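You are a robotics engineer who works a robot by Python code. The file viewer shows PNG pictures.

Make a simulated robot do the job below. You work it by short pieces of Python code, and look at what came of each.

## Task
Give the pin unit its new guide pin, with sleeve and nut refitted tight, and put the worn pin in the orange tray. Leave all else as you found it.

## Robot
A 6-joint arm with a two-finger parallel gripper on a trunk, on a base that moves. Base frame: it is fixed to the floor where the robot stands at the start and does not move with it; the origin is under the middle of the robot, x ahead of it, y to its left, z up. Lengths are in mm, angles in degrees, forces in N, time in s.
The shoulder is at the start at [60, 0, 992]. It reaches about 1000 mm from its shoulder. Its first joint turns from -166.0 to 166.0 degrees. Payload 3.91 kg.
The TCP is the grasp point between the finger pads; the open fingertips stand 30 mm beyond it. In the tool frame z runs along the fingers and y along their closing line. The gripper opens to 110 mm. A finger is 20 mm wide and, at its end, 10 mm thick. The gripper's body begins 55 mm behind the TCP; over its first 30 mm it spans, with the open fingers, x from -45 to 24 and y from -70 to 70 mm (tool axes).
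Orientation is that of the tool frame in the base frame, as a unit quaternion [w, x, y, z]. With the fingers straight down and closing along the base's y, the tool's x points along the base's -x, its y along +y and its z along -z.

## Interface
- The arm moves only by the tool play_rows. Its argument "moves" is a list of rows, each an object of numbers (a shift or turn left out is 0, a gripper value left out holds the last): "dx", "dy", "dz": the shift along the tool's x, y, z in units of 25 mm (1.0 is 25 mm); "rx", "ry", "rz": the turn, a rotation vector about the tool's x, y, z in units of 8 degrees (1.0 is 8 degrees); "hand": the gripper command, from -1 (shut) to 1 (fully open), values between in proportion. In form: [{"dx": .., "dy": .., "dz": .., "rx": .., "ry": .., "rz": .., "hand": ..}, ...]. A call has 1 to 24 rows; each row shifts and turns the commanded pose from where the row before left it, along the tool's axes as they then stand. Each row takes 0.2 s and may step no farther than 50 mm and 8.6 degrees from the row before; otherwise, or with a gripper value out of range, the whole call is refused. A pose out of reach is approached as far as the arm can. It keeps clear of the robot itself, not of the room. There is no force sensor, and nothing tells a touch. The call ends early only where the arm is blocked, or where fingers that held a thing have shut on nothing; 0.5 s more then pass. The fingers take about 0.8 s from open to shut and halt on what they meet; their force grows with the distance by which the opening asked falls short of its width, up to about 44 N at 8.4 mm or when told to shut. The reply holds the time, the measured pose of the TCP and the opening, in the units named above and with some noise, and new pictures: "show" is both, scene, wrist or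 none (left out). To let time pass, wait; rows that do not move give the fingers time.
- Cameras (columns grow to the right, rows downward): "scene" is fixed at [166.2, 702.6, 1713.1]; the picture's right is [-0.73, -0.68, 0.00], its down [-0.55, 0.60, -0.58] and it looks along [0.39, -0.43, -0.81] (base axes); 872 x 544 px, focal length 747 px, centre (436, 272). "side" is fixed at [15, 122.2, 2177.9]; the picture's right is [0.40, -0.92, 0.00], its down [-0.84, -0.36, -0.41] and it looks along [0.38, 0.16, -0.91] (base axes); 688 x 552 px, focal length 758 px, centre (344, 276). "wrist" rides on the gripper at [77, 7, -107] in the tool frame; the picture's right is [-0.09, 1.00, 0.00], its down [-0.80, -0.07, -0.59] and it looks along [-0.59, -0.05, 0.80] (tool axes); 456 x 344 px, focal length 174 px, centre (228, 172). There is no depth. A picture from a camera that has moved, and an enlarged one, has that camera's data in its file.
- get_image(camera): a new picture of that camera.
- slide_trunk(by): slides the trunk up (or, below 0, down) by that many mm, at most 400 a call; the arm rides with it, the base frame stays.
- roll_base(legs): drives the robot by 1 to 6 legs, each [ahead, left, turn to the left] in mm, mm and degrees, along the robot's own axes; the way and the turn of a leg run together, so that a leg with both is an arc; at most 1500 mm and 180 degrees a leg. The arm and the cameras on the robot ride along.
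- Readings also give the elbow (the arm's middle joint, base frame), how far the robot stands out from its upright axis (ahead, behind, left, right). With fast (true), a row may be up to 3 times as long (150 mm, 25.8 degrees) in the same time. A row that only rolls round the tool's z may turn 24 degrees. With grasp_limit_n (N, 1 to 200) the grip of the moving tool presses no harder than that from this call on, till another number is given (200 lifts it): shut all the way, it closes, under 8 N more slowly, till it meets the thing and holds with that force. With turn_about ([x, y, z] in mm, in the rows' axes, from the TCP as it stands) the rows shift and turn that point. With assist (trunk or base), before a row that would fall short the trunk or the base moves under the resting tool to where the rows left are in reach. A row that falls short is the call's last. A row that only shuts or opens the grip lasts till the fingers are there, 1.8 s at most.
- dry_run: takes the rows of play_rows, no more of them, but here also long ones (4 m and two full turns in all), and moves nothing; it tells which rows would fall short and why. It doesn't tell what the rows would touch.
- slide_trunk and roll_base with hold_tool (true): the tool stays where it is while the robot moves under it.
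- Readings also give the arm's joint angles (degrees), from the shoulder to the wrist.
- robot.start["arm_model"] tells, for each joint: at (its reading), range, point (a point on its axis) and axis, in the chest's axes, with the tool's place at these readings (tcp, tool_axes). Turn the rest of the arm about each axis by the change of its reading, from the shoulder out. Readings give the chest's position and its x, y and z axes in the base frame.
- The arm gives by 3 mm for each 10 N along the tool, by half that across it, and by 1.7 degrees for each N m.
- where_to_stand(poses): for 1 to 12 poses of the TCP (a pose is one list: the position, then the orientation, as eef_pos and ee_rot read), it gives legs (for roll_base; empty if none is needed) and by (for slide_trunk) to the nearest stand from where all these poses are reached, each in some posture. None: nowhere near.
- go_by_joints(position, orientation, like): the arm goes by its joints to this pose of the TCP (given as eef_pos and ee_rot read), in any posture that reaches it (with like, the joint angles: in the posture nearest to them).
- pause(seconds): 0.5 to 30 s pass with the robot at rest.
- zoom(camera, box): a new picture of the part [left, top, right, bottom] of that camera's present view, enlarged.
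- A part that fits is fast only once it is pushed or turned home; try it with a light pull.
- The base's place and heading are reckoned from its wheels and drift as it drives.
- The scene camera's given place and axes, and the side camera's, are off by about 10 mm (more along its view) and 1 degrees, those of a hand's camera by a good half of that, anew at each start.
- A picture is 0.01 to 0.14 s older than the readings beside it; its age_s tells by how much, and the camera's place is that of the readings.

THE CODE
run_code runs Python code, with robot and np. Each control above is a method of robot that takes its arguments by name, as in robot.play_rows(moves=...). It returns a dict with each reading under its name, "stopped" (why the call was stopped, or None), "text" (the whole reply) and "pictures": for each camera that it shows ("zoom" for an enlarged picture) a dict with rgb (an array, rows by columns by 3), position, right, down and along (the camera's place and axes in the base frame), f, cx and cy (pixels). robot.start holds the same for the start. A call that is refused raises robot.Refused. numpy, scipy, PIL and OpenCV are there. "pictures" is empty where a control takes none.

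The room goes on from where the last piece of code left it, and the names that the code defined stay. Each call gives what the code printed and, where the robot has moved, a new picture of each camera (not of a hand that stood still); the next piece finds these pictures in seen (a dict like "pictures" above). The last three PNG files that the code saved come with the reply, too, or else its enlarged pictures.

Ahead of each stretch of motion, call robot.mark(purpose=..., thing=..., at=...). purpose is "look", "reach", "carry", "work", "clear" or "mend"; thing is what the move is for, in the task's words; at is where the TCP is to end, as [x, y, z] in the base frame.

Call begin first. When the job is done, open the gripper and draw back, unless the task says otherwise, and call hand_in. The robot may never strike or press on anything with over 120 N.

Request:
begin()

```text
The code runs in /workdir/runs/start0.
time_s: 0.0
eef_pos: [417.8, -270.4, 1004.7]
ee_rot: [0.0, 0.0, 1.0, 0.0]
grip_width: 109.9
joint angles: [28.7, 24.8, 0.0, 89.3, 0.0, 65.8, -28.7]
elbow: [177.4, -62.9, 1404.7]
trunk travel left (down, up): [-407.0, 133.0]
robot x, y, heading: [1.7, 2.6, -0.0]
stands out: [503.0, 280.0, 280.0, 341.0]
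chest position: [0.1, -1.7, 992.4]
chest axes: [[1.0, 0.0, -0.0007], [0.0, 1.0, 0.0007], [0.0007, -0.0007, 1.0]]
at 0 s; pictures: scene, wrist, side
```

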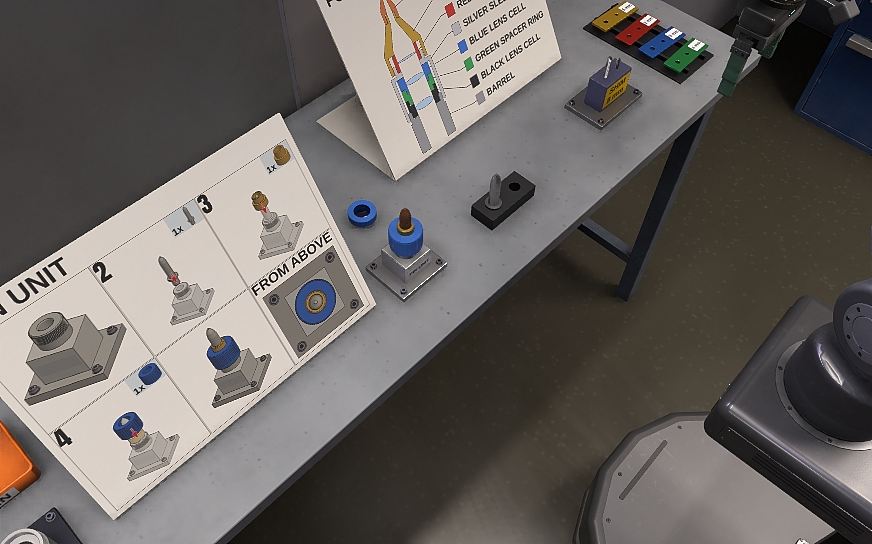

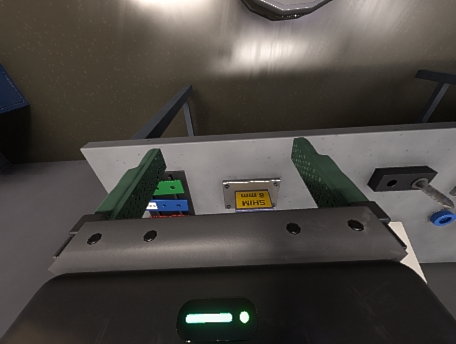

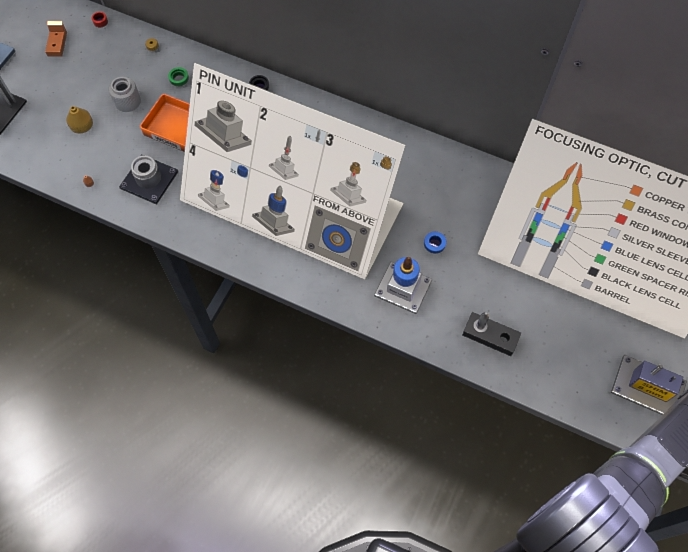

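```python
from PIL import Image
import json
print({k:v for k,v in robot.start.items() if k not in('pictures','text')})
for c,p in robot.start['pictures'].items():
    print(c,{k:v for k,v in p.items() if k!='rgb'})
def Z(cam,box,name):
    r=robot.zoom(camera=cam,box=box)
    p=r['pictures']['zoom']
    Image.fromarray(p['rgb']).save(name)
    print(name,p['rgb'].shape,{k:v for k,v in p.items() if k!='rgb'})
    return p
z1=Z('scene',[340,170,470,310],'z1.png')
z2=Z('scene',[0,100,390,530],'z2.png')
z3=Z('scene',[450,150,560,240],'z3.png')
```

```text
{'stopped': None, 'time_s': 0.0, 'eef_pos': [417.8, -270.4, 1004.7], 'ee_rot': [0.0, 0.0, 1.0, 0.0], 'grip_width': 109.9, 'joint angles': [28.7, 24.8, 0.0, 89.3, 0.0, 65.8, -28.7], 'elbow': [177.4, -62.9, 1404.7], 'trunk travel left (down, up)': [-407.0, 133.0], 'robot x, y, heading': [1.7, 2.6, -0.0], 'stands out': [503.0, 280.0, 280.0, 341.0], 'chest position': [0.1, -1.7, 992.4], 'chest axes': [[1.0, 0.0, -0.0007], [0.0, 1.0, 0.0007], [0.0007, -0.0007, 1.0]], 'arm_model': {'at': [28.73, 24.84, 0.0, 89.33, -0.01, 65.83, -28.71], 'range': [[-164.0, 164.0], [-84.0, 118.0], [0.0, 0.0], [2.0, 152.0], [-164.0, 164.0], [-115.0, 115.0], [-172.0, 172.0]], 'point': [[59.5, 0.6, -179.8], [59.3, 0.7, 0.2], [106.8, -25.2, 117.3], [177.6, -64.0, 411.5], [251.9, -104.7, 318.8], [416.6, -269.2, 218.8], [416.6, -269.3, 148.8]], 'axis': [[0.0007, -0.0007, -1.0], [0.4807, 0.8769, -0.0003], [0.0, 0.0, 0.0], [0.4807, 0.8769, -0.0003], [0.8003, -0.4388, -0.4086], [0.4806, 0.8769, -0.0005], [0.0006, -0.0009, -1.0]], 'slides': [False, False, False, False, False, False, False], 'tcp': [416.7, -269.4, 13.8], 'tool_axes': [[-1.0, 0.0003, -0.0006], [0.0003, 1.0, -0.0008], [0.0006, -0.0009, -1.0]]}}
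scene {'position': array([ 166.2,  702.6, 1713.1]), 'right': array([-0.735 , -0.6781,  0.    ]), 'down': array([-0.5515,  0.5978, -0.5818]), 'along': array([ 0.3945, -0.4276, -0.8133]), 'f': 747.3, 'cx': 436.0, 'cy': 272.0, 'age_s': 0.104}
wrist {'position': array([ 340.9, -262.1, 1112.4]), 'right': array([8.94e-02, 9.96e-01, 8.00e-04]), 'down': array([ 0.8014, -0.0724,  0.5937]), 'along': array([ 0.5914, -0.0524, -0.8047]), 'f': 173.8, 'cx': 228.0, 'cy': 172.0, 'age_s': 0.093}
side {'position': array([  15. ,  122.2, 2177.9]), 'right': array([ 0.3965, -0.918 ,  0.    ]), 'down': array([-0.8369, -0.3615, -0.411 ]), 'along': array([ 0.3773,  0.163 , -0.9116]), 'f': 758.3, 'cx': 344.0, 'cy': 276.0, 'age_s': 0.09}
z1.png (544, 872, 3) {'position': array([ 166.2,  702.6, 1713.1]), 'right': array([-0.735 , -0.6781,  0.    ]), 'down': array([-0.5515,  0.5978, -0.5818]), 'along': array([ 0.3945, -0.4276, -0.8133]), 'f': 2903.8, 'cx': 556.5, 'cy': 396.3, 'age_s': 0.104}
z2.png (544, 872, 3) {'position': array([ 166.2,  702.6, 1713.1]), 'right': array([-0.735 , -0.6781,  0.    ]), 'down': array([-0.5515,  0.5978, -0.5818]), 'along': array([ 0.3945, -0.4276, -0.8133]), 'f': 945.4, 'cx': 551.6, 'cy': 217.6, 'age_s': 0.104}
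z3.png (544, 872, 3) {'position': array([ 166.2,  702.6, 1713.1]), 'right': array([-0.735 , -0.6781,  0.    ]), 'down': array([-0.5515,  0.5978, -0.5818]), 'along': array([ 0.3945, -0.4276, -0.8133]), 'f': 4517.1, 'cx': 18.9, 'cy': 737.4, 'age_s': 0.104}
at 0 s; pictures: z1.png, z2.png, z3.png
```

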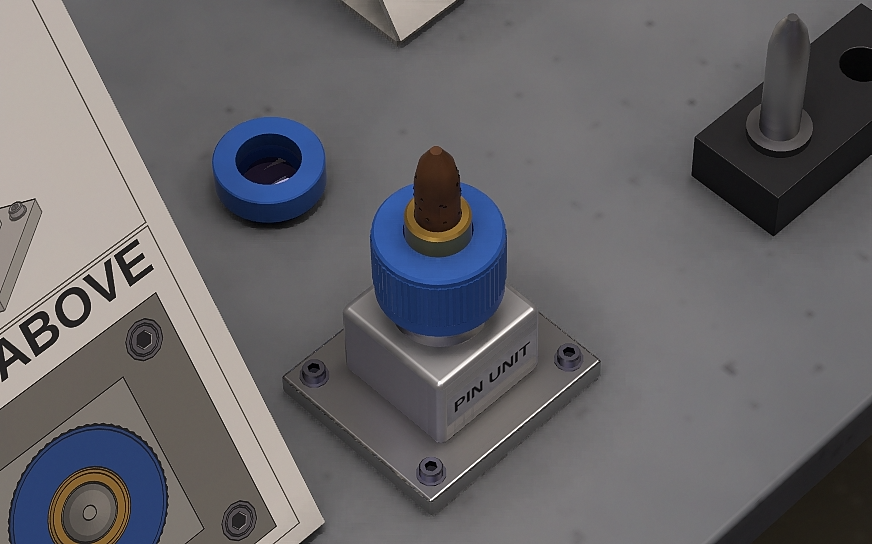

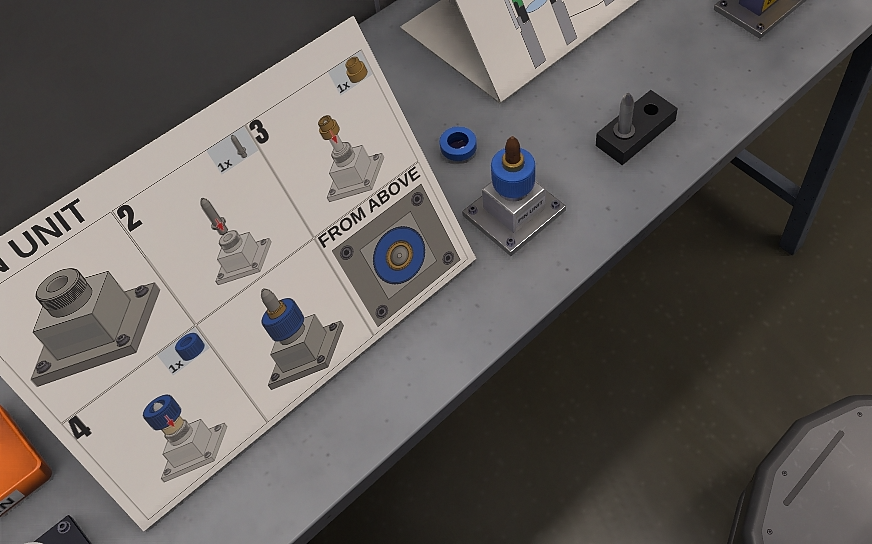

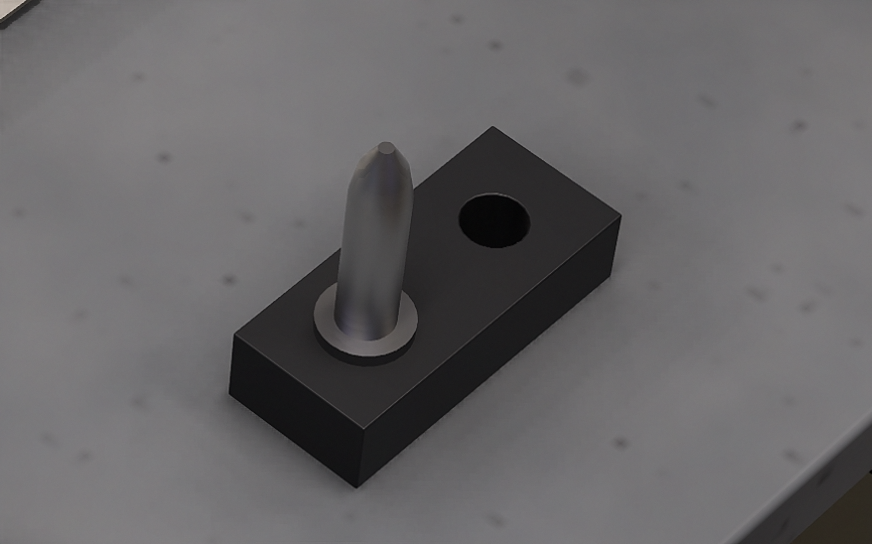

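```python
z4=Z('scene',[130,190,250,335],'z1.png')
z5=Z('scene',[220,130,340,270],'z2.png')
z6=Z('scene',[80,320,290,490],'z3.png')
```

```text
z1.png (544, 872, 3) {'position': array([ 166.2,  702.6, 1713.1]), 'right': array([-0.735 , -0.6781,  0.    ]), 'down': array([-0.5515,  0.5978, -0.5818]), 'along': array([ 0.3945, -0.4276, -0.8133]), 'f': 2803.7, 'cx': 1358.9, 'cy': 307.6, 'age_s': 0.104}
z2.png (544, 872, 3) {'position': array([ 166.2,  702.6, 1713.1]), 'right': array([-0.735 , -0.6781,  0.    ]), 'down': array([-0.5515,  0.5978, -0.5818]), 'along': array([ 0.3945, -0.4276, -0.8133]), 'f': 2903.8, 'cx': 1042.2, 'cy': 551.8, 'age_s': 0.104}
z3.png (544, 872, 3) {'position': array([ 166.2,  702.6, 1713.1]), 'right': array([-0.735 , -0.6781,  0.    ]), 'down': array([-0.5515,  0.5978, -0.5818]), 'along': array([ 0.3945, -0.4276, -0.8133]), 'f': 2391.4, 'cx': 1239.2, 'cy': -153.6, 'age_s': 0.104}
at 0 s; pictures: z1.png, z2.png, z3.png
```

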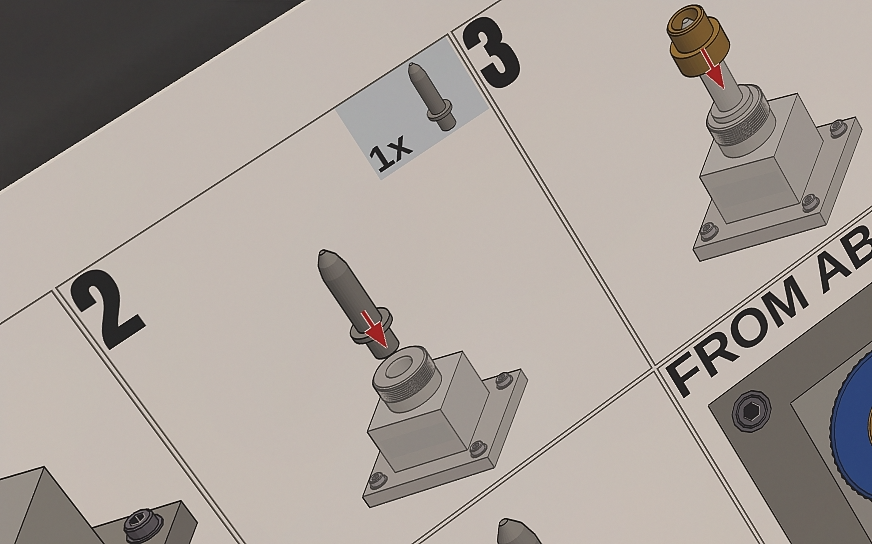

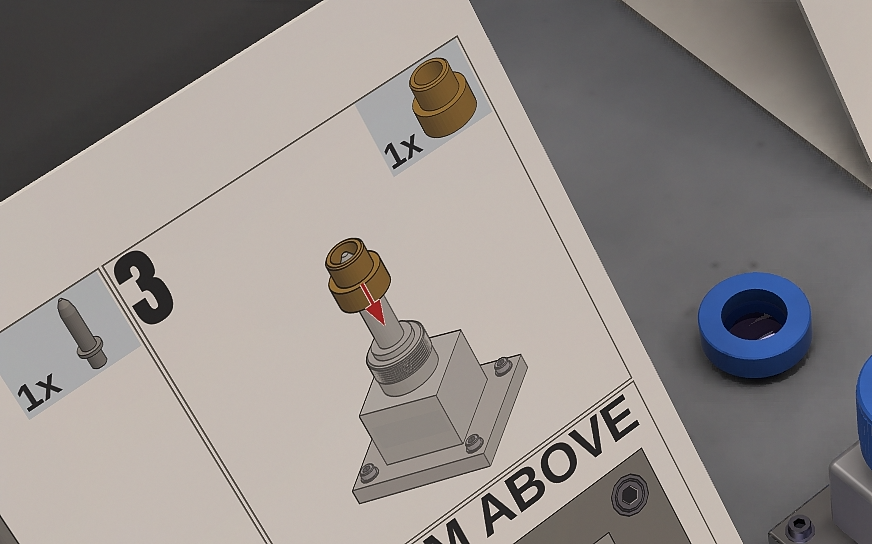

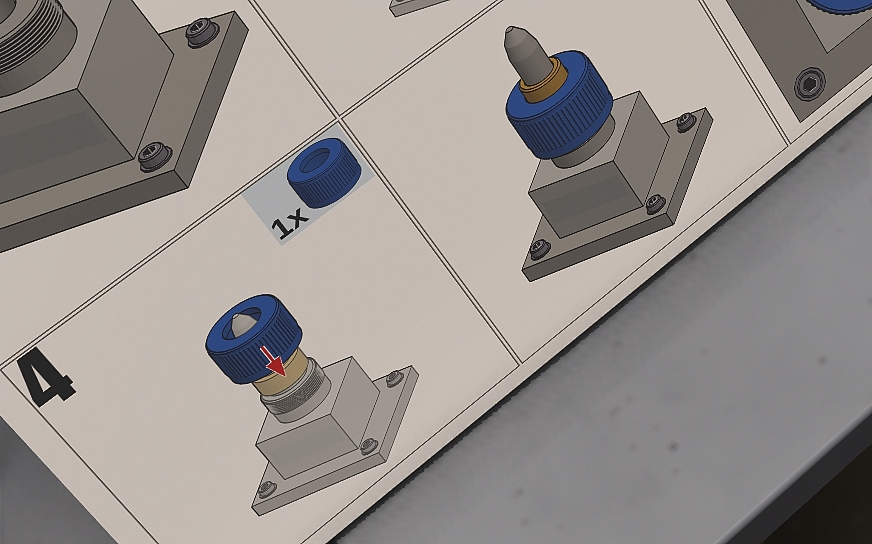

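```python
s1=Z('side',[350,220,470,320],'z1.png')
s2=Z('side',[440,280,550,370],'z2.png')
s3=Z('side',[80,50,260,210],'z3.png')
```

```text
z1.png (552, 688, 3) {'position': array([  15. ,  122.2, 2177.9]), 'right': array([ 0.3965, -0.918 ,  0.    ]), 'down': array([-0.8369, -0.3615, -0.411 ]), 'along': array([ 0.3773,  0.163 , -0.9116]), 'f': 4185.8, 'cx': -20.3, 'cy': 309.1, 'age_s': 0.09}
z2.png (552, 688, 3) {'position': array([  15. ,  122.2, 2177.9]), 'right': array([ 0.3965, -0.918 ,  0.    ]), 'down': array([-0.8369, -0.3615, -0.411 ]), 'along': array([ 0.3773,  0.163 , -0.9116]), 'f': 4650.9, 'cx': -582.1, 'cy': -24.5, 'age_s': 0.09}
z3.png (552, 688, 3) {'position': array([  15. ,  122.2, 2177.9]), 'right': array([ 0.3965, -0.918 ,  0.    ]), 'down': array([-0.8369, -0.3615, -0.411 ]), 'along': array([ 0.3773,  0.163 , -0.9116]), 'f': 2616.1, 'cx': 944.3, 'cy': 779.7, 'age_s': 0.09}
at 0 s; pictures: z1.png, z2.png, z3.png
```

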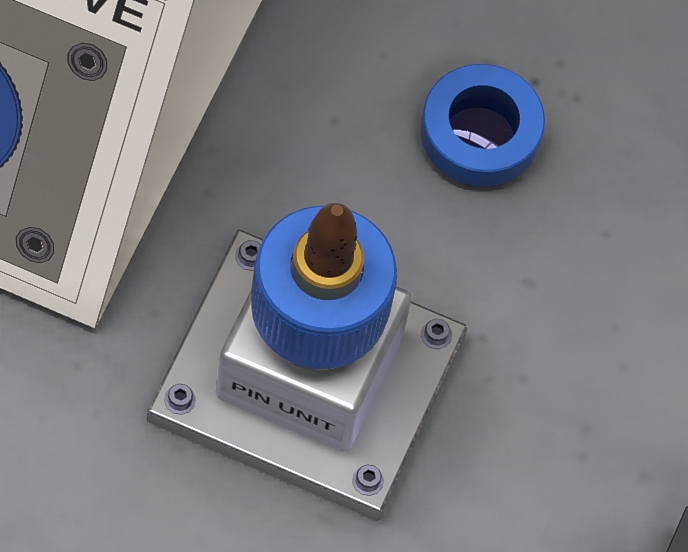

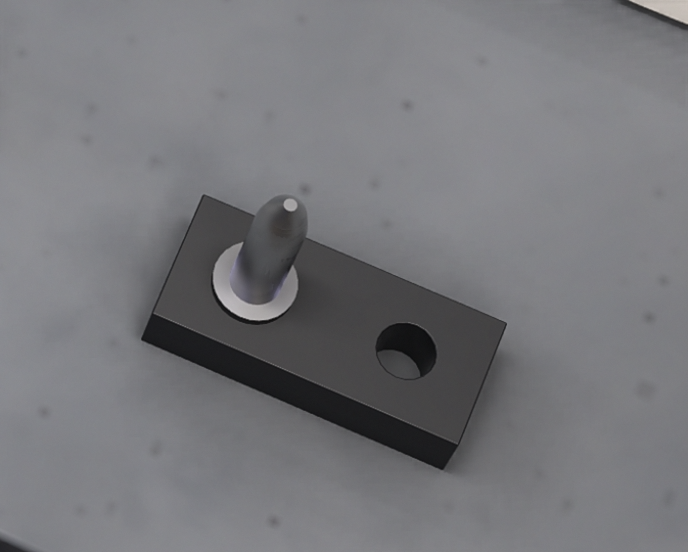

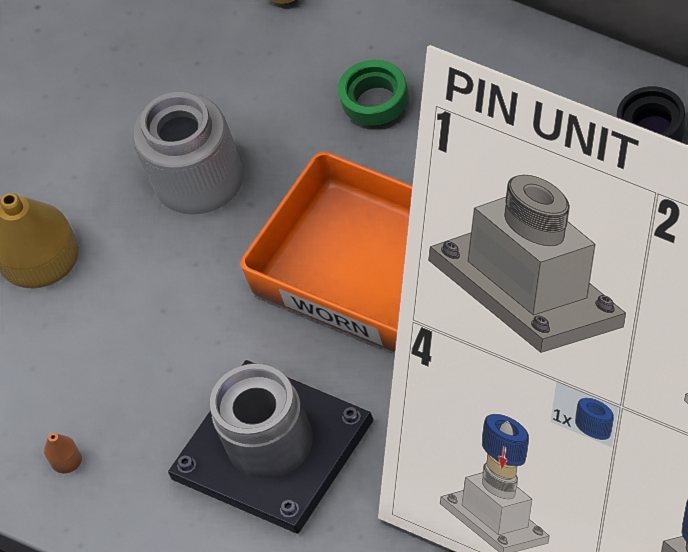

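```python
def ray(p,uv):
    d=p['along']+p['right']*(uv[0]-p['cx'])/p['f']+p['down']*(uv[1]-p['cy'])/p['f']
    return np.array(p['position'],float),d/np.linalg.norm(d)
def tri(*obs):
    A=np.zeros((3,3));b=np.zeros(3);rs=[]
    for p,uv in obs:
        o,d=ray(p,uv);M=np.eye(3)-np.outer(d,d);A+=M;b+=M@o;rs.append((o,M))
    x=np.linalg.solve(A,b)
    return x.round(1),[round(float(np.linalg.norm(M@(x-o))),1) for o,M in rs]
def onz(p,uv,z):
    o,d=ray(p,uv);return (o+d*(z-o[2])/d[2]).round(1)
def proj(p,X):
    v=np.array(X,float)-p['position'];zz=v@p['along']
    return np.array([p['cx']+p['f']*(v@p['right'])/zz,p['cy']+p['f']*(v@p['down'])/zz])
S0=robot.start['pictures']
pairs={'worn tip':((z1,(436,150)),(s1,(336,210))),
'screw -x+y':((z1,(431,467)),(s1,(180,396))),
'screw -x-y':((z1,(568,353)),(s1,(368,477))),
'screw +x+y':((z1,(314,370)),(s1,(251,252))),
'plate -x+y':((z1,(431,502)),(s1,(148,411))),
'plate -x-y':((z1,(600,362)),(s1,(381,511))),
'plate +x+y':((z1,(283,377)),(s1,(239,230))),
'lens':((z1,(268,159)),(s1,(484,117))),
'new tip':((z3,(386,148)),(s2,(290,205))),
'hole':((z3,(494,220)),(s2,(406,351))),
'h -x+y':((z3,(364,430)),(s2,(153,314))),
'h -x+y bottom':((z3,(357,488)),(s2,(142,340))),
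'h -x-y':((z3,(621,214)),(s2,(458,444))),
'h -x-y bottom':((z3,(611,277)),(s2,(444,469))),
'h +x-y':((z3,(492,126)),(s2,(506,323))),
'h +x+y':((z3,(234,335)),(s2,(204,195))),
'card bl':((S0['scene'],(114,519)),(S0['side'],(180,200))),
'card br':((S0['scene'],(376,307)),(S0['side'],(365,279))),
'card tr':((S0['scene'],(279,113)),(S0['side'],(405,144))),
'card2 bl':((S0['scene'],(396,179)),(S0['side'],(478,254))),
}
for k,v in pairs.items(): print(k,*tri(*v))
w=Z('wrist',[330,120,456,240],'z1.png')
Image.fromarray(S0['wrist']['rgb']).resize((1368,1032),Image.LANCZOS).save('z2.png')
```

```text
worn tip [620.  253.2 948.2] [16.1, 16.1]
screw -x+y [592.1 289.8 821.3] [17.2, 17.2]
screw -x-y [589.8 217.5 821.8] [17.5, 17.5]
screw +x+y [654.1 288.3 822.7] [17.7, 17.7]
plate -x+y [584.2 298.6 816. ] [17.0, 17.0]
plate -x-y [581.7 208.9 815.3] [17.0, 17.0]
plate +x+y [662.9 296.3 817.9] [17.9, 17.9]
lens [735.9 231.1 829.2] [18.8, 18.8]
new tip [595.6  87.3 900.4] [16.7, 16.7]
hole [594.8  36.8 833.1] [17.7, 17.7]
h -x+y [575.6 112.1 831.3] [17.2, 17.2]
h -x+y bottom [575.8 112.1 807.6] [17.5, 17.5]
h -x-y [572.5  12.5 832.6] [17.5, 17.5]
h -x-y bottom [573.   11.7 807.1] [17.3, 17.3]
h +x-y [615.9  11.6 833.3] [17.9, 17.9]
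h +x+y [619.1 111.3 832.3] [17.6, 17.6]
card bl [623.  754.5 809.6] [16.7, 16.7]
card br [610.7 330.1 804.9] [15.8, 15.8]
card tr [ 755.2  326.4 1083.2] [15.0, 15.0]
card2 bl [748.1 143.4 821. ] [19.7, 19.7]
z1.png (344, 456, 3) {'position': array([ 340.9, -262.1, 1112.4]), 'right': array([8.94e-02, 9.96e-01, 8.00e-04]), 'down': array([ 0.8014, -0.0724,  0.5937]), 'along': array([ 0.5914, -0.0524, -0.8047]), 'f': 498.3, 'cx': -197.6, 'cy': 149.1, 'age_s': 0.093}
at 0 s; pictures: z1.png, z2.png
```

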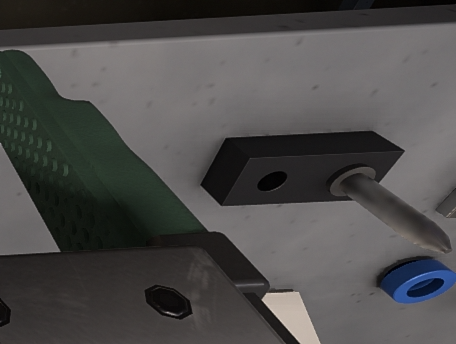

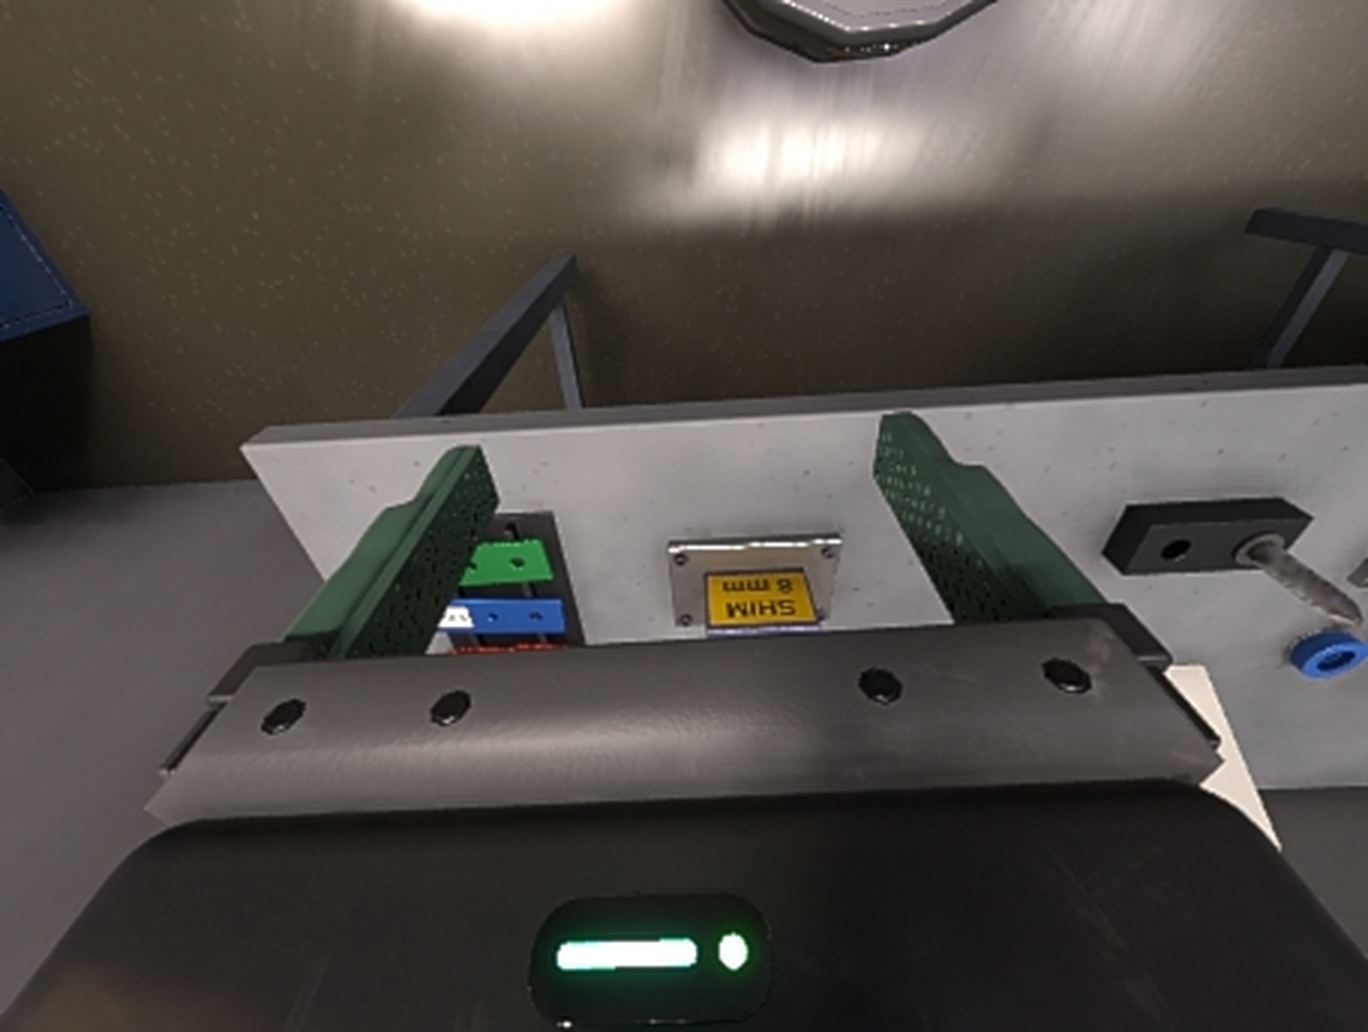

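```python
g1=Z('scene',[700,0,872,110],'z1.png')
g2=Z('scene',[0,400,140,544],'z2.png')
g3=Z('scene',[550,0,730,135],'z3.png')
```

```text
z1.png (544, 872, 3) {'position': array([ 166.2,  702.6, 1713.1]), 'right': array([-0.735 , -0.6781,  0.    ]), 'down': array([-0.5515,  0.5978, -0.5818]), 'along': array([ 0.3945, -0.4276, -0.8133]), 'f': 3695.8, 'cx': -1284.2, 'cy': 1345.2, 'age_s': 0.104}
z2.png (544, 872, 3) {'position': array([ 166.2,  702.6, 1713.1]), 'right': array([-0.735 , -0.6781,  0.    ]), 'down': array([-0.5515,  0.5978, -0.5818]), 'along': array([ 0.3945, -0.4276, -0.8133]), 'f': 2823.2, 'cx': 1647.1, 'cy': -483.6, 'age_s': 0.104}
z3.png (544, 872, 3) {'position': array([ 166.2,  702.6, 1713.1]), 'right': array([-0.735 , -0.6781,  0.    ]), 'down': array([-0.5515,  0.5978, -0.5818]), 'along': array([ 0.3945, -0.4276, -0.8133]), 'f': 3011.4, 'cx': -386.0, 'cy': 1096.1, 'age_s': 0.104}
at 0 s; pictures: z1.png, z2.png, z3.png
```

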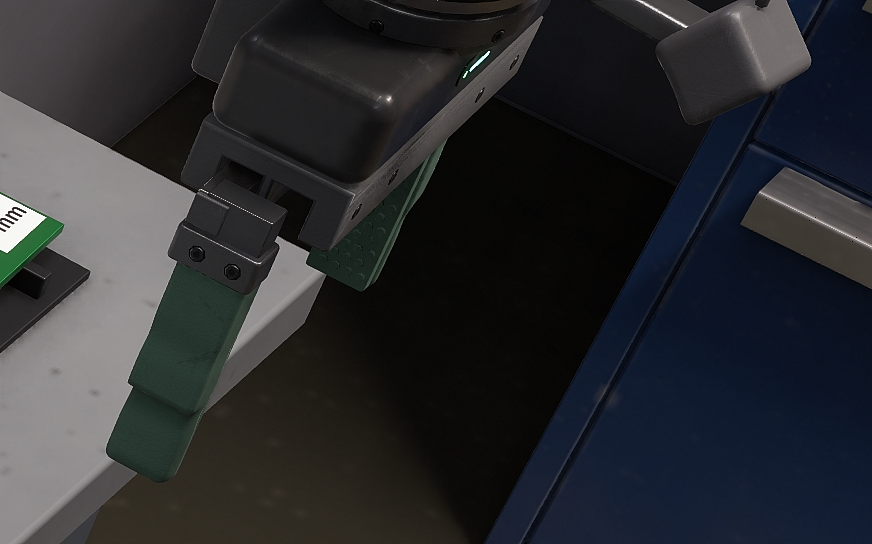

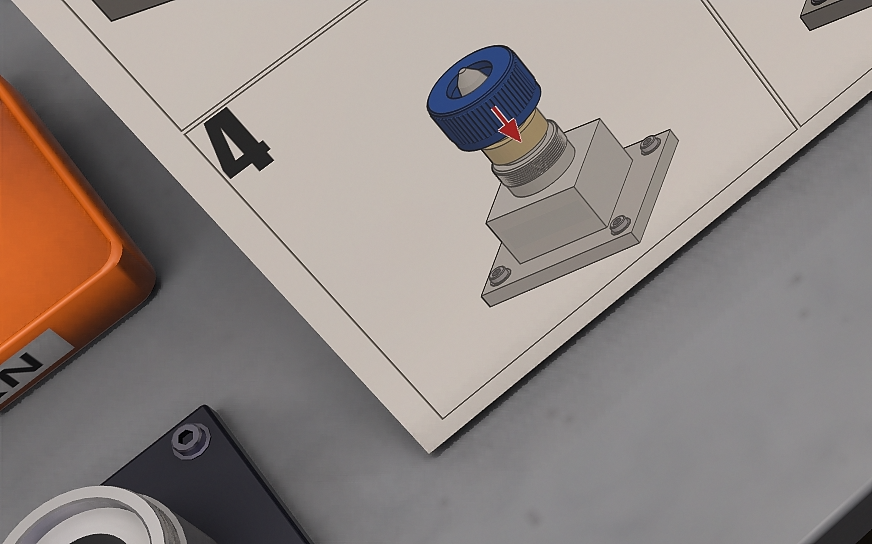

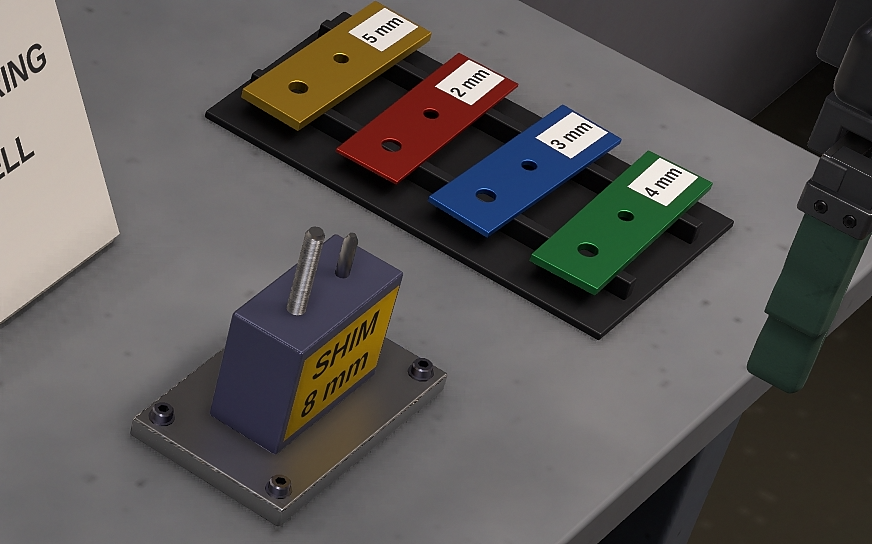

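```python
g4=Z('side',[578,330,688,430],'z1.png')
g5=Z('wrist',[205,150,305,225],'z2.png')
g6=Z('side',[0,0,688,552],'z3.png')
```

```text
z1.png (552, 688, 3) {'position': array([  15. ,  122.2, 2177.9]), 'right': array([ 0.3965, -0.918 ,  0.    ]), 'down': array([-0.8369, -0.3615, -0.411 ]), 'along': array([ 0.3773,  0.163 , -0.9116]), 'f': 4185.8, 'cx': -1210.9, 'cy': -298.1, 'age_s': 0.09}
z2.png (344, 456, 3) {'position': array([ 340.9, -262.1, 1112.4]), 'right': array([8.94e-02, 9.96e-01, 8.00e-04]), 'down': array([ 0.8014, -0.0724,  0.5937]), 'along': array([ 0.5914, -0.0524, -0.8047]), 'f': 792.7, 'cx': 104.9, 'cy': 101.3, 'age_s': 0.093}
z3.png (552, 688, 3) {'position': array([  15. ,  122.2, 2177.9]), 'right': array([ 0.3965, -0.918 ,  0.    ]), 'down': array([-0.8369, -0.3615, -0.411 ]), 'along': array([ 0.3773,  0.163 , -0.9116]), 'f': 758.3, 'cx': 344.0, 'cy': 276.0, 'age_s': 0.09}
at 0 s; pictures: z1.png, z2.png, z3.png
```

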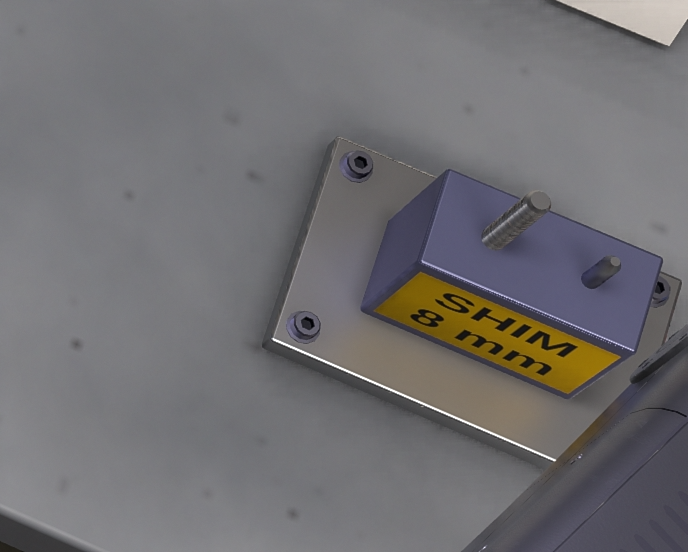

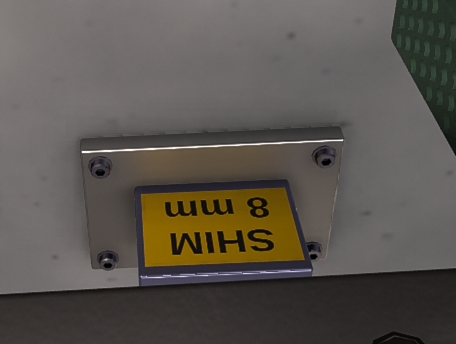

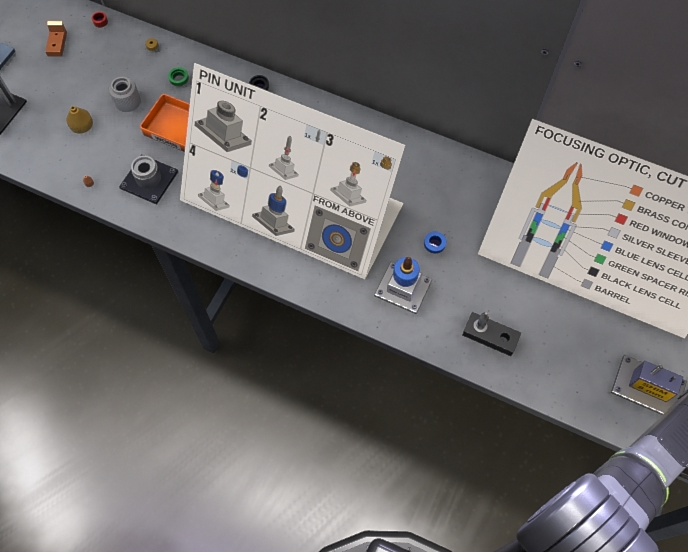

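```python
from scipy.spatial.transform import Rotation as Rot
from scipy.optimize import least_squares
def meta(p): return {k:(np.array(v,float) if k in('position','right','down','along') else v) for k,v in p.items() if k!='rgb'}
def corr(p,c):
    R=np.stack([p['right'],p['down'],p['along']],1)
    U,_,Vt=np.linalg.svd(R);R=U@Vt
    R2=R@Rot.from_rotvec(np.radians(c[3:6])).as_matrix()
    q=dict(p);q['position']=np.array(p['position'])+R@c[:3];q['right'],q['down'],q['along']=R2.T
    return q
OBS=[]
def ob(name,cam,p,uv,s=1.5): OBS.append((name,cam,meta(p),np.array(uv,float),s))
for k,v in pairs.items():
    s=1.0 if k.startswith('card') else 1.5
    ob(k,'scene',*v[0],s);ob(k,'side',*v[1],s)
ob('shim -x+y','scene',g3,(280,484));ob('shim -x+y','side',g4,(307,324));ob('shim -x+y','wrist',g5,(326,160))
ob('shim +x+y','scene',g3,(162,410));ob('shim +x+y','side',g4,(360,163));ob('shim +x+y','wrist',g5,(314,252))
ob('shim -x-y','scene',g3,(422,366));ob('shim -x-y','wrist',g5,(99,171))
ob('shim +x-y','side',g4,(660,288));ob('shim +x-y','wrist',g5,(107,263))
ob('shim pin','scene',g3,(316,233));ob('shim pin','side',g4,(540,201))
ob('optic screw','scene',g2,(186,437));ob('optic screw','side',s3,(351,414))
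ob('hole','wrist',w,(272,181));ob('h -x-y','wrist',w,(243,157));ob('h +x-y','wrist',w,(219,206));ob('h -x+y','wrist',w,(404,150));ob('h -x-y bottom','wrist',w,(224,138));ob('h -x+y bottom','wrist',w,(374,131))
ob('card bl','scene',g2,(429,453),2);ob('card bl','side',s3,(379,519),2)
# fingertips (known)
KNOWN={}
ob('f1','scene',g1,(135,469),4);KNOWN['f1']=(np.array([417.8,-270.4+63,974.7]),1.5)
ob('f2','scene',g1,(335,279),4);KNOWN['f2']=(np.array([417.8,-270.4-55,974.7]),1.0)
ob('f2','wrist',S0['wrist'],(489/3,474/3),1.5)
ob('f3','wrist',S0['wrist'],(878/3,444/3),1.5);KNOWN['f3']=(np.array([417.8,-270.4+55,974.7]),1.0)
LEVEL=[['screw -x+y','screw -x-y','screw +x+y','shim -x+y','shim +x+y','shim -x-y','shim +x-y','optic screw'],['plate -x+y','plate -x-y','plate +x+y'],['hole','h -x+y','h -x-y','h +x-y','h +x+y'],['h -x+y bottom','h -x-y bottom']]
def BA(verbose=True):
    global C,P
    names=sorted({o[0] for o in OBS});cams=['scene','side','wrist']
    x0=[np.zeros(18)]
    for n in names:
        x0.append(KNOWN[n][0] if n in KNOWN else tri(*[(o[2],o[3]) for o in OBS if o[0]==n])[0])
    x0=np.concatenate(x0)
    def un(x): return {c:x[6*i:6*i+6] for i,c in enumerate(cams)},{n:x[18+3*i:21+3*i] for i,n in enumerate(names)}
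    def f(x):
        C,P=un(x);r=[]
        for n,c,p,uv,s in OBS: r+=list((proj(corr(p,C[c]),P[n])-uv)/s)
        for c in cams: r+=list(C[c]/(np.array([10,10,15,1,1,1])*(0.5 if c=='wrist' else 1)))
        for n,(X,s) in KNOWN.items(): r+=list((P[n]-X)/s)
        for L in LEVEL:
            z=np.array([P[n][2] for n in L]);r+=list((z-z.mean())/0.5)
        return np.array(r)
    sol=least_squares(f,x0,loss='soft_l1',f_scale=2);C,P=un(sol.x)
    cov=np.linalg.inv(sol.jac.T@sol.jac);sd=un(np.sqrt(np.diag(cov)))
    if verbose:
        print('cost',sol.cost)
        for c in cams: print(c,C[c].round(2),sd[0][c].round(2))
        for n in names: print(n,P[n].round(1),sd[1][n].round(1),[(o[1],(proj(corr(o[2],C[o[1]]),P[n])-o[3]).round(1).tolist()) for o in OBS if o[0]==n])
BA()
```

```text
cost 14.396733251187516
scene [-0.16 -0.79  6.04 -0.47  0.84 -0.46] [6.21 4.88 9.6  0.25 0.27 0.35]
side [ 5.39 -0.36 -1.17  0.63 -0.13 -0.4 ] [7.37 6.87 9.7  0.3  0.31 0.31]
wrist [-0.05 -3.2   5.64 -0.04 -0.15 -0.09] [1.5  1.57 2.22 0.35 0.35 0.29]
card bl [614.1 749.  824. ] [6.9 8.5 4.5] [('scene', [-0.3, 0.7]), ('side', [0.1, 0.3]), ('scene', [0.4, -0.7]), ('side', [-0.1, -0.4])]
card br [604.6 330.2 816.6] [4.9 5.  5.4] [('scene', [-0.5, -0.5]), ('side', [-0.3, 1.0])]
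card tr [ 754.8  326.  1082.7] [5.5 5.1 3.9] [('scene', [-0.5, -0.4]), ('side', [-0.1, 0.9])]
card2 bl [744.6 144.6 827.1] [5.  4.3 5.1] [('scene', [0.2, 0.2]), ('side', [0.1, -0.4])]
f1 [ 418.3 -207.1  974.5] [1.2 1.4 1.3] [('scene', [1.2, -0.1])]
f2 [ 417.7 -326.   974.8] [0.9 1.  0.9] [('scene', [0.3, -0.4]), ('wrist', [1.4, -0.1])]
f3 [ 417.7 -214.9  974.8] [0.9 1.  1. ] [('wrist', [-0.9, 0.1])]
h +x+y [615.3 113.2 841.5] [3.3 3.3 2.7] [('scene', [0.1, -0.2]), ('side', [-0.2, -0.1])]
h +x-y [612.9  13.8 841.5] [2.9 2.7 2.7] [('scene', [-0.1, 0.6]), ('side', [1.0, -0.2]), ('wrist', [0.8, -0.3])]
h -x+y [571.8 114.2 841.5] [3.1 3.2 2.7] [('scene', [0.2, -0.2]), ('side', [-0.3, -0.2]), ('wrist', [-0.1, 0.0])]
h -x+y bottom [571.6 114.4 818.8] [3.2 3.2 2.8] [('scene', [0.0, -0.2]), ('side', [-0.7, -0.1]), ('wrist', [-1.2, -0.7])]
h -x-y [569.7  14.5 841.3] [2.7 2.6 2.7] [('scene', [-0.4, 0.5]), ('side', [2.0, 0.5]), ('wrist', [3.9, 0.9])]
h -x-y bottom [569.2  14.9 818.3] [2.7 2.6 2.8] [('scene', [-0.6, -1.7]), ('side', [-0.8, 1.1]), ('wrist', [0.4, -0.6])]
hole [591.6  39.1 841.9] [2.9 2.8 2.7] [('scene', [-0.0, 1.1]), ('side', [0.4, -0.3]), ('wrist', [-1.0, 0.0])]
lens [731.8 231.7 835.6] [4.5 4.4 3.2] [('scene', [0.3, 0.2]), ('side', [0.1, -0.3])]
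new tip [593.   89.  907.7] [3.  3.1 2.5] [('scene', [0.2, 0.2]), ('side', [0.1, -0.3])]
optic screw [668.  796.3 832.3] [7.2 9.  2.7] [('scene', [0.0, 0.1]), ('side', [0.1, -0.1])]
plate +x+y [658.  296.6 826.9] [4.5 4.7 2.9] [('scene', [-0.1, 0.1]), ('side', [0.1, 0.1])]
plate -x+y [579.3 299.  827. ] [4.1 4.5 2.9] [('scene', [-0.4, 0.2]), ('side', [0.3, 0.3])]
plate -x-y [577.  210.2 826.8] [3.6 3.9 2.9] [('scene', [-0.2, -0.9]), ('side', [-0.6, 0.4])]
screw +x+y [649.  288.8 832.3] [4.4 4.6 2.7] [('scene', [0.0, -0.4]), ('side', [-0.3, 0.1])]
screw -x+y [587.2 290.3 832.3] [4.1 4.5 2.7] [('scene', [0.3, 0.2]), ('side', [0.1, -0.4])]
screw -x-y [585.3 218.6 832.3] [3.7 3.9 2.7] [('scene', [0.6, 0.4]), ('side', [0.1, -0.7])]
shim +x+y [ 646.4 -185.9  832.4] [2.7 2.1 2.7] [('scene', [0.4, 1.2]), ('side', [-0.5, -0.1]), ('wrist', [-1.1, 1.7])]
shim +x-y [ 644.1 -288.9  832.3] [2.7 2.2 2.7] [('side', [0.1, -0.1]), ('wrist', [0.1, -0.2])]
shim -x+y [ 584.4 -184.3  832.4] [2.2 1.9 2.6] [('scene', [-0.2, -0.5]), ('side', [-0.5, -0.0]), ('wrist', [-0.6, -0.5])]
shim -x-y [ 582.2 -287.1  832.2] [2.2 2.  2.7] [('scene', [0.1, -0.6]), ('wrist', [0.3, -0.4])]
shim pin [ 614.2 -220.4  923.9] [2.4 2.2 2.5] [('scene', [0.0, 0.0]), ('side', [0.0, -0.0])]
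worn tip [617.3 253.6 954.1] [3.9 4.2 2.6] [('scene', [0.1, 0.1]), ('side', [0.0, -0.1])]
at 0 s; pictures: none, as the robot has not moved
```

```python
import cv2
def cc(p,cam): 
    q=corr(meta(p),C[cam]);q['rgb']=p.get('rgb');return q
a=cc(s3,'side');b=cc(g2,'scene')
for z in (844,849,854):
    print(z,'tray rim',onz(a,(242,262),z),onz(a,(322,154),z),onz(b,(122,255),z))
print('tray bottom',onz(b,(157,288),820),onz(a,(250,291),820))
print('barrel',onz(a,(254,402),880),onz(a,(254,402),890),onz(a,(186,462),832),onz(a,(289,507),832))
print('silver',onz(a,(176,117),880),'green',onz(a,(372,86),832))
sd=cc(S0['side'],'side');sc=cc(S0['scene'],'scene')
print('edge',onz(sd,(0,168),819),onz(sd,(300,305),819),onz(sd,(620,447),819),onz(sc,(215,544),819),onz(sc,(700,113),819))
print('card tl',onz(sd,(194,64),1083),'card back',onz(sd,(403,205),819),'card2 tl',onz(sd,(533,120),1083))
print('leg',onz(sd,(210,350),0),onz(sc,(625,298),0))
def circ(c,r,n=72):
    t=np.linspace(0,2*np.pi,n);return np.array(c)+np.stack([r*np.cos(t),r*np.sin(t),0*t],1)
def overlay(p,circles,name=None,pts=(),scale=1,col=(0,255,0)):
    im=np.ascontiguousarray(p['rgb']).copy()
    if scale!=1: im=cv2.resize(im,None,fx=scale,fy=scale,interpolation=cv2.INTER_CUBIC)
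    for c,r in circles:
        for X in circ(c,r,49):
            u=proj(p,X)*scale-0.5;cv2.circle(im,(int(u[0]*16),int(u[1]*16)),12,col,-1,cv2.LINE_AA,4)
    for X in pts:
        u=proj(p,X)*scale-0.5;cv2.circle(im,(int(u[0]*16),int(u[1]*16)),32,(255,0,0),-1,cv2.LINE_AA,4)
    if name: Image.fromarray(im).save(name)
    return im
A=cc(z1,'scene');B=cc(s1,'side')
print('nut top',tri((A,(438,232)),(B,(326,268))),'sleeve top',tri((A,(438,215)),(B,(328,257))))
print('block corner',tri((A,(440,381)),(B,(222,354))))
U=np.array([617.3,253.7])
cs=[([*U,918],24),([*U,888],24),([*U,925],12),([*U,868],16)]
overlay(A,cs,'z1.png',scale=1.5);overlay(B,cs,'z2.png',scale=1.5)
print('collar',tri((cc(z3,'scene'),(366,317)),(cc(s2,'side'),(255,281))))
overlay(cc(z3,'scene'),[([593,89,846],12.5),([593,89,842],12.5),([593,89,846],8),([593,89,893],8),([591.6,39.1,842],8.5)],'z3.png',scale=1.5);
```

```text
844 tray rim [732.4 906.6 844. ] [824.9 902.4 844. ] [726.6 778.2 844. ]
849 tray rim [729.7 903.7 849. ] [821.9 899.4 849. ] [723.4 777.7 849. ]
854 tray rim [727.  900.7 854. ] [818.9 896.5 854. ] [720.2 777.2 854. ]
tray bottom [724.1 778.5 820. ] [728. 905. 820.]
barrel [629.2 828.4 880. ] [624.5 822.9 890. ] [598.2 870.5 832. ] [595.9 798.2 832. ]
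silver [791.5 978.1 880. ] green [893.  906.8 832. ]
edge [ 531.8 1138.5  819. ] [503.7 423.9 819. ] [ 485.7 -217.5  819. ] [507.7 686.1 819. ] [ 476.6 -330.2  819. ]
card tl [ 763.6  745.4 1083. ] card back [792.4 324.4 819. ] card2 tl [ 894.7  139.  1083. ]
leg [553.  795.2   0. ] [ 524.6 -495.2    0. ]
nut top (array([617.5, 253.6, 909.4]), [0.1, 0.1]) sleeve top (array([617.2, 253.5, 918.9]), [0.1, 0.1])
block corner (array([592.7, 278.6, 868.2]), [0.5, 0.5])
collar (array([592.7,  89.2, 846. ]), [0.0, 0.0])
at 0 s; pictures: z1.png, z2.png, z3.png
```

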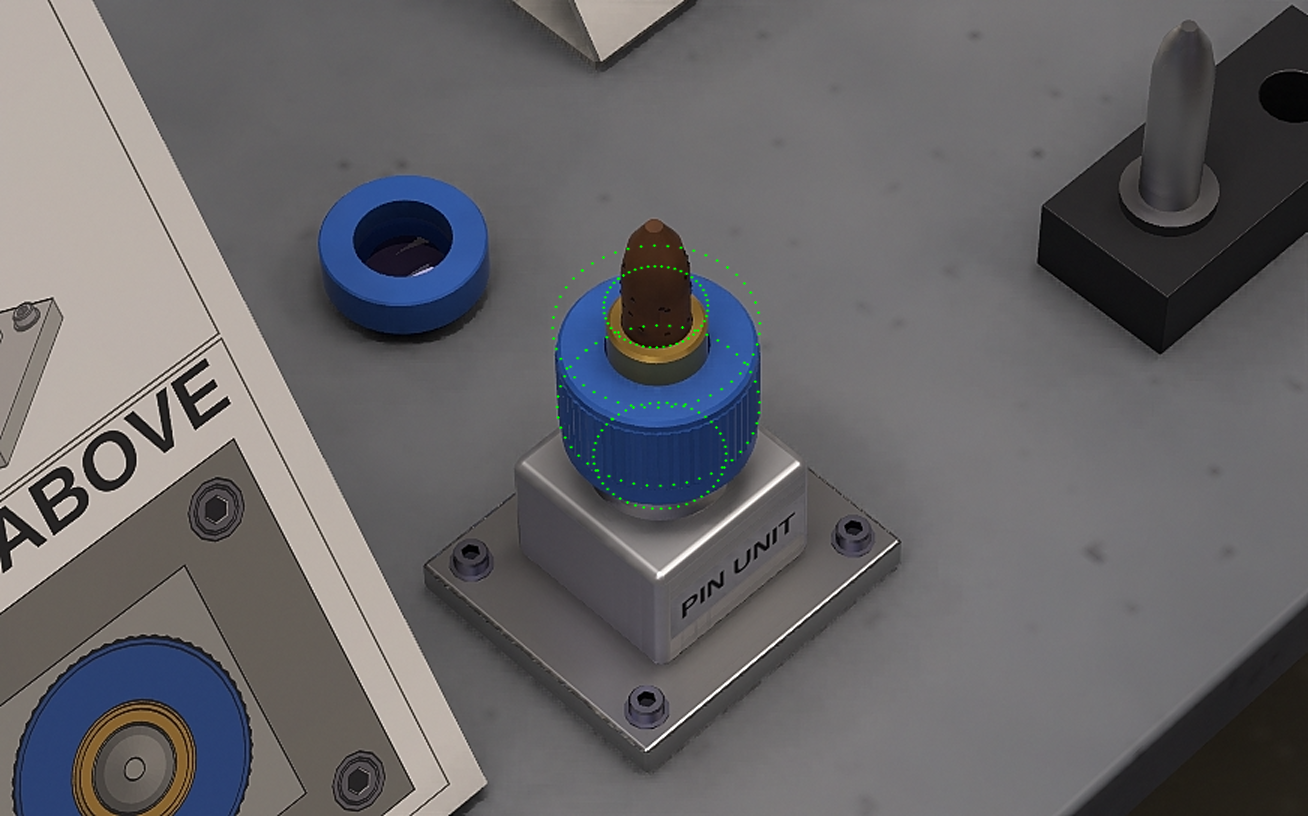

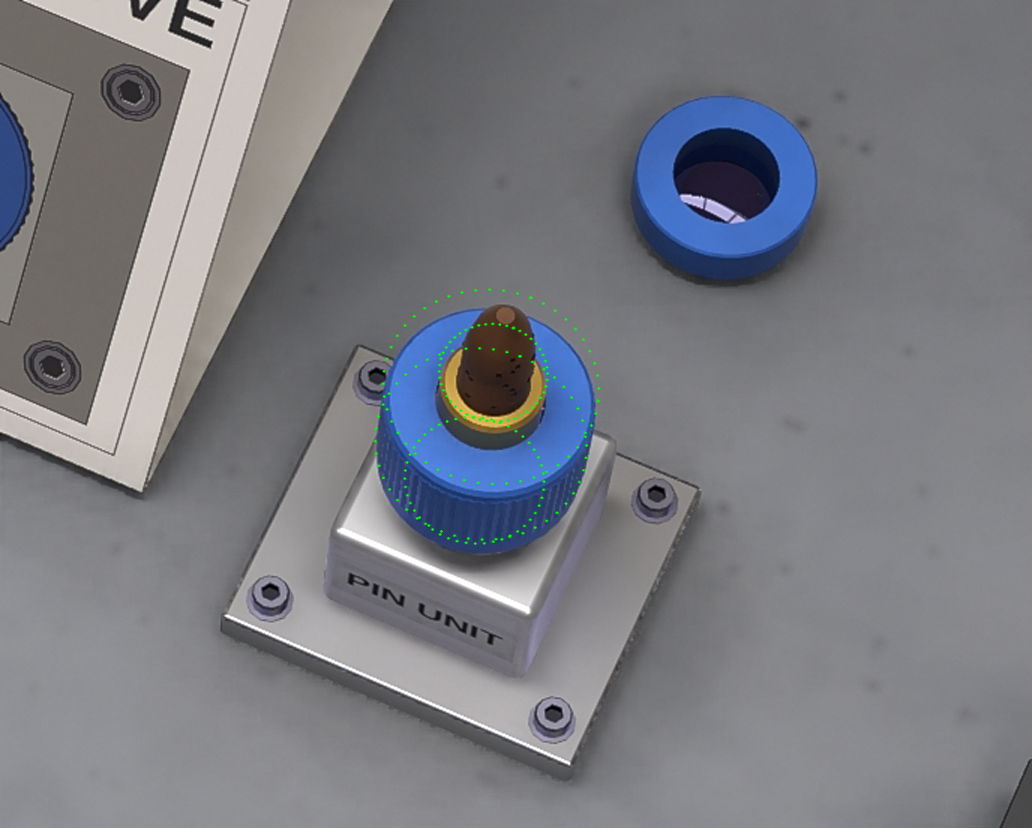

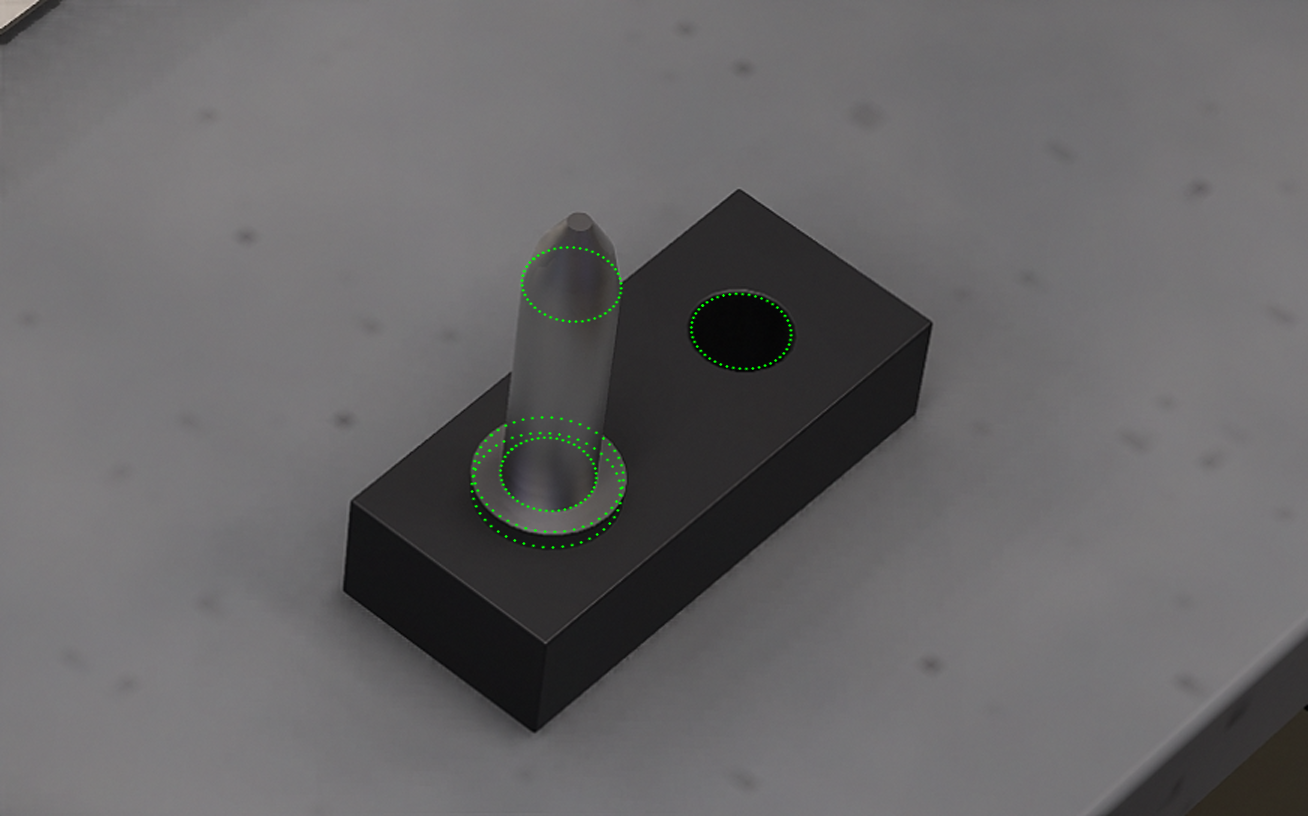

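```python
def Rdown(yaw): return Rot.from_euler('z',yaw,degrees=True)*Rot.from_quat([0,1,0,0])
def q_of(R): x,y,z,w_=R.as_quat();return [w_,x,y,z]
def R_of(q): return Rot.from_quat([q[1],q[2],q[3],q[0]])
print(robot.where_to_stand(poses=[[617,254,915]+q_of(Rdown(0)),[593,89,895]+q_of(Rdown(0)),[774,839,950]+q_of(Rdown(0))])['text'])
robot.mark(purpose='reach',thing='nut of the pin unit',at=[617,254,916])
r=robot.roll_base(legs=[[148,378,0]])
print(r['text'])
print({k:meta(v) for k,v in r['pictures'].items()})
```

```text
legs: [[300.0, 375.0, 0.0]]
by: 0.0
time_s: 2.6
eef_pos: [567.3, 103.7, 1005.0]
ee_rot: [-0.001, -0.003, 1.0, 0.001]
grip_width: 109.9
joint angles: [28.7, 24.8, 0.0, 89.3, 0.0, 65.9, -28.7]
elbow: [327.4, 306.7, 1404.5]
trunk travel left (down, up): [-407.0, 133.0]
robot x, y, heading: [148.4, 377.8, 0.7]
stands out: [503.0, 280.0, 280.0, 341.0]
chest position: [149.6, 371.3, 992.0]
chest axes: [[1.0, 0.0063, -0.0006], [-0.0063, 1.0, 0.0011], [0.0006, -0.0011, 1.0]]
{'scene': {'position': array([ 166.2,  702.6, 1713.1]), 'right': array([-0.735 , -0.6781,  0.    ]), 'down': array([-0.5515,  0.5978, -0.5818]), 'along': array([ 0.3945, -0.4276, -0.8133]), 'f': 747.3, 'cx': 436.0, 'cy': 272.0, 'age_s': 0.104}}
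at 3 s; pictures: scene, wrist, side
```

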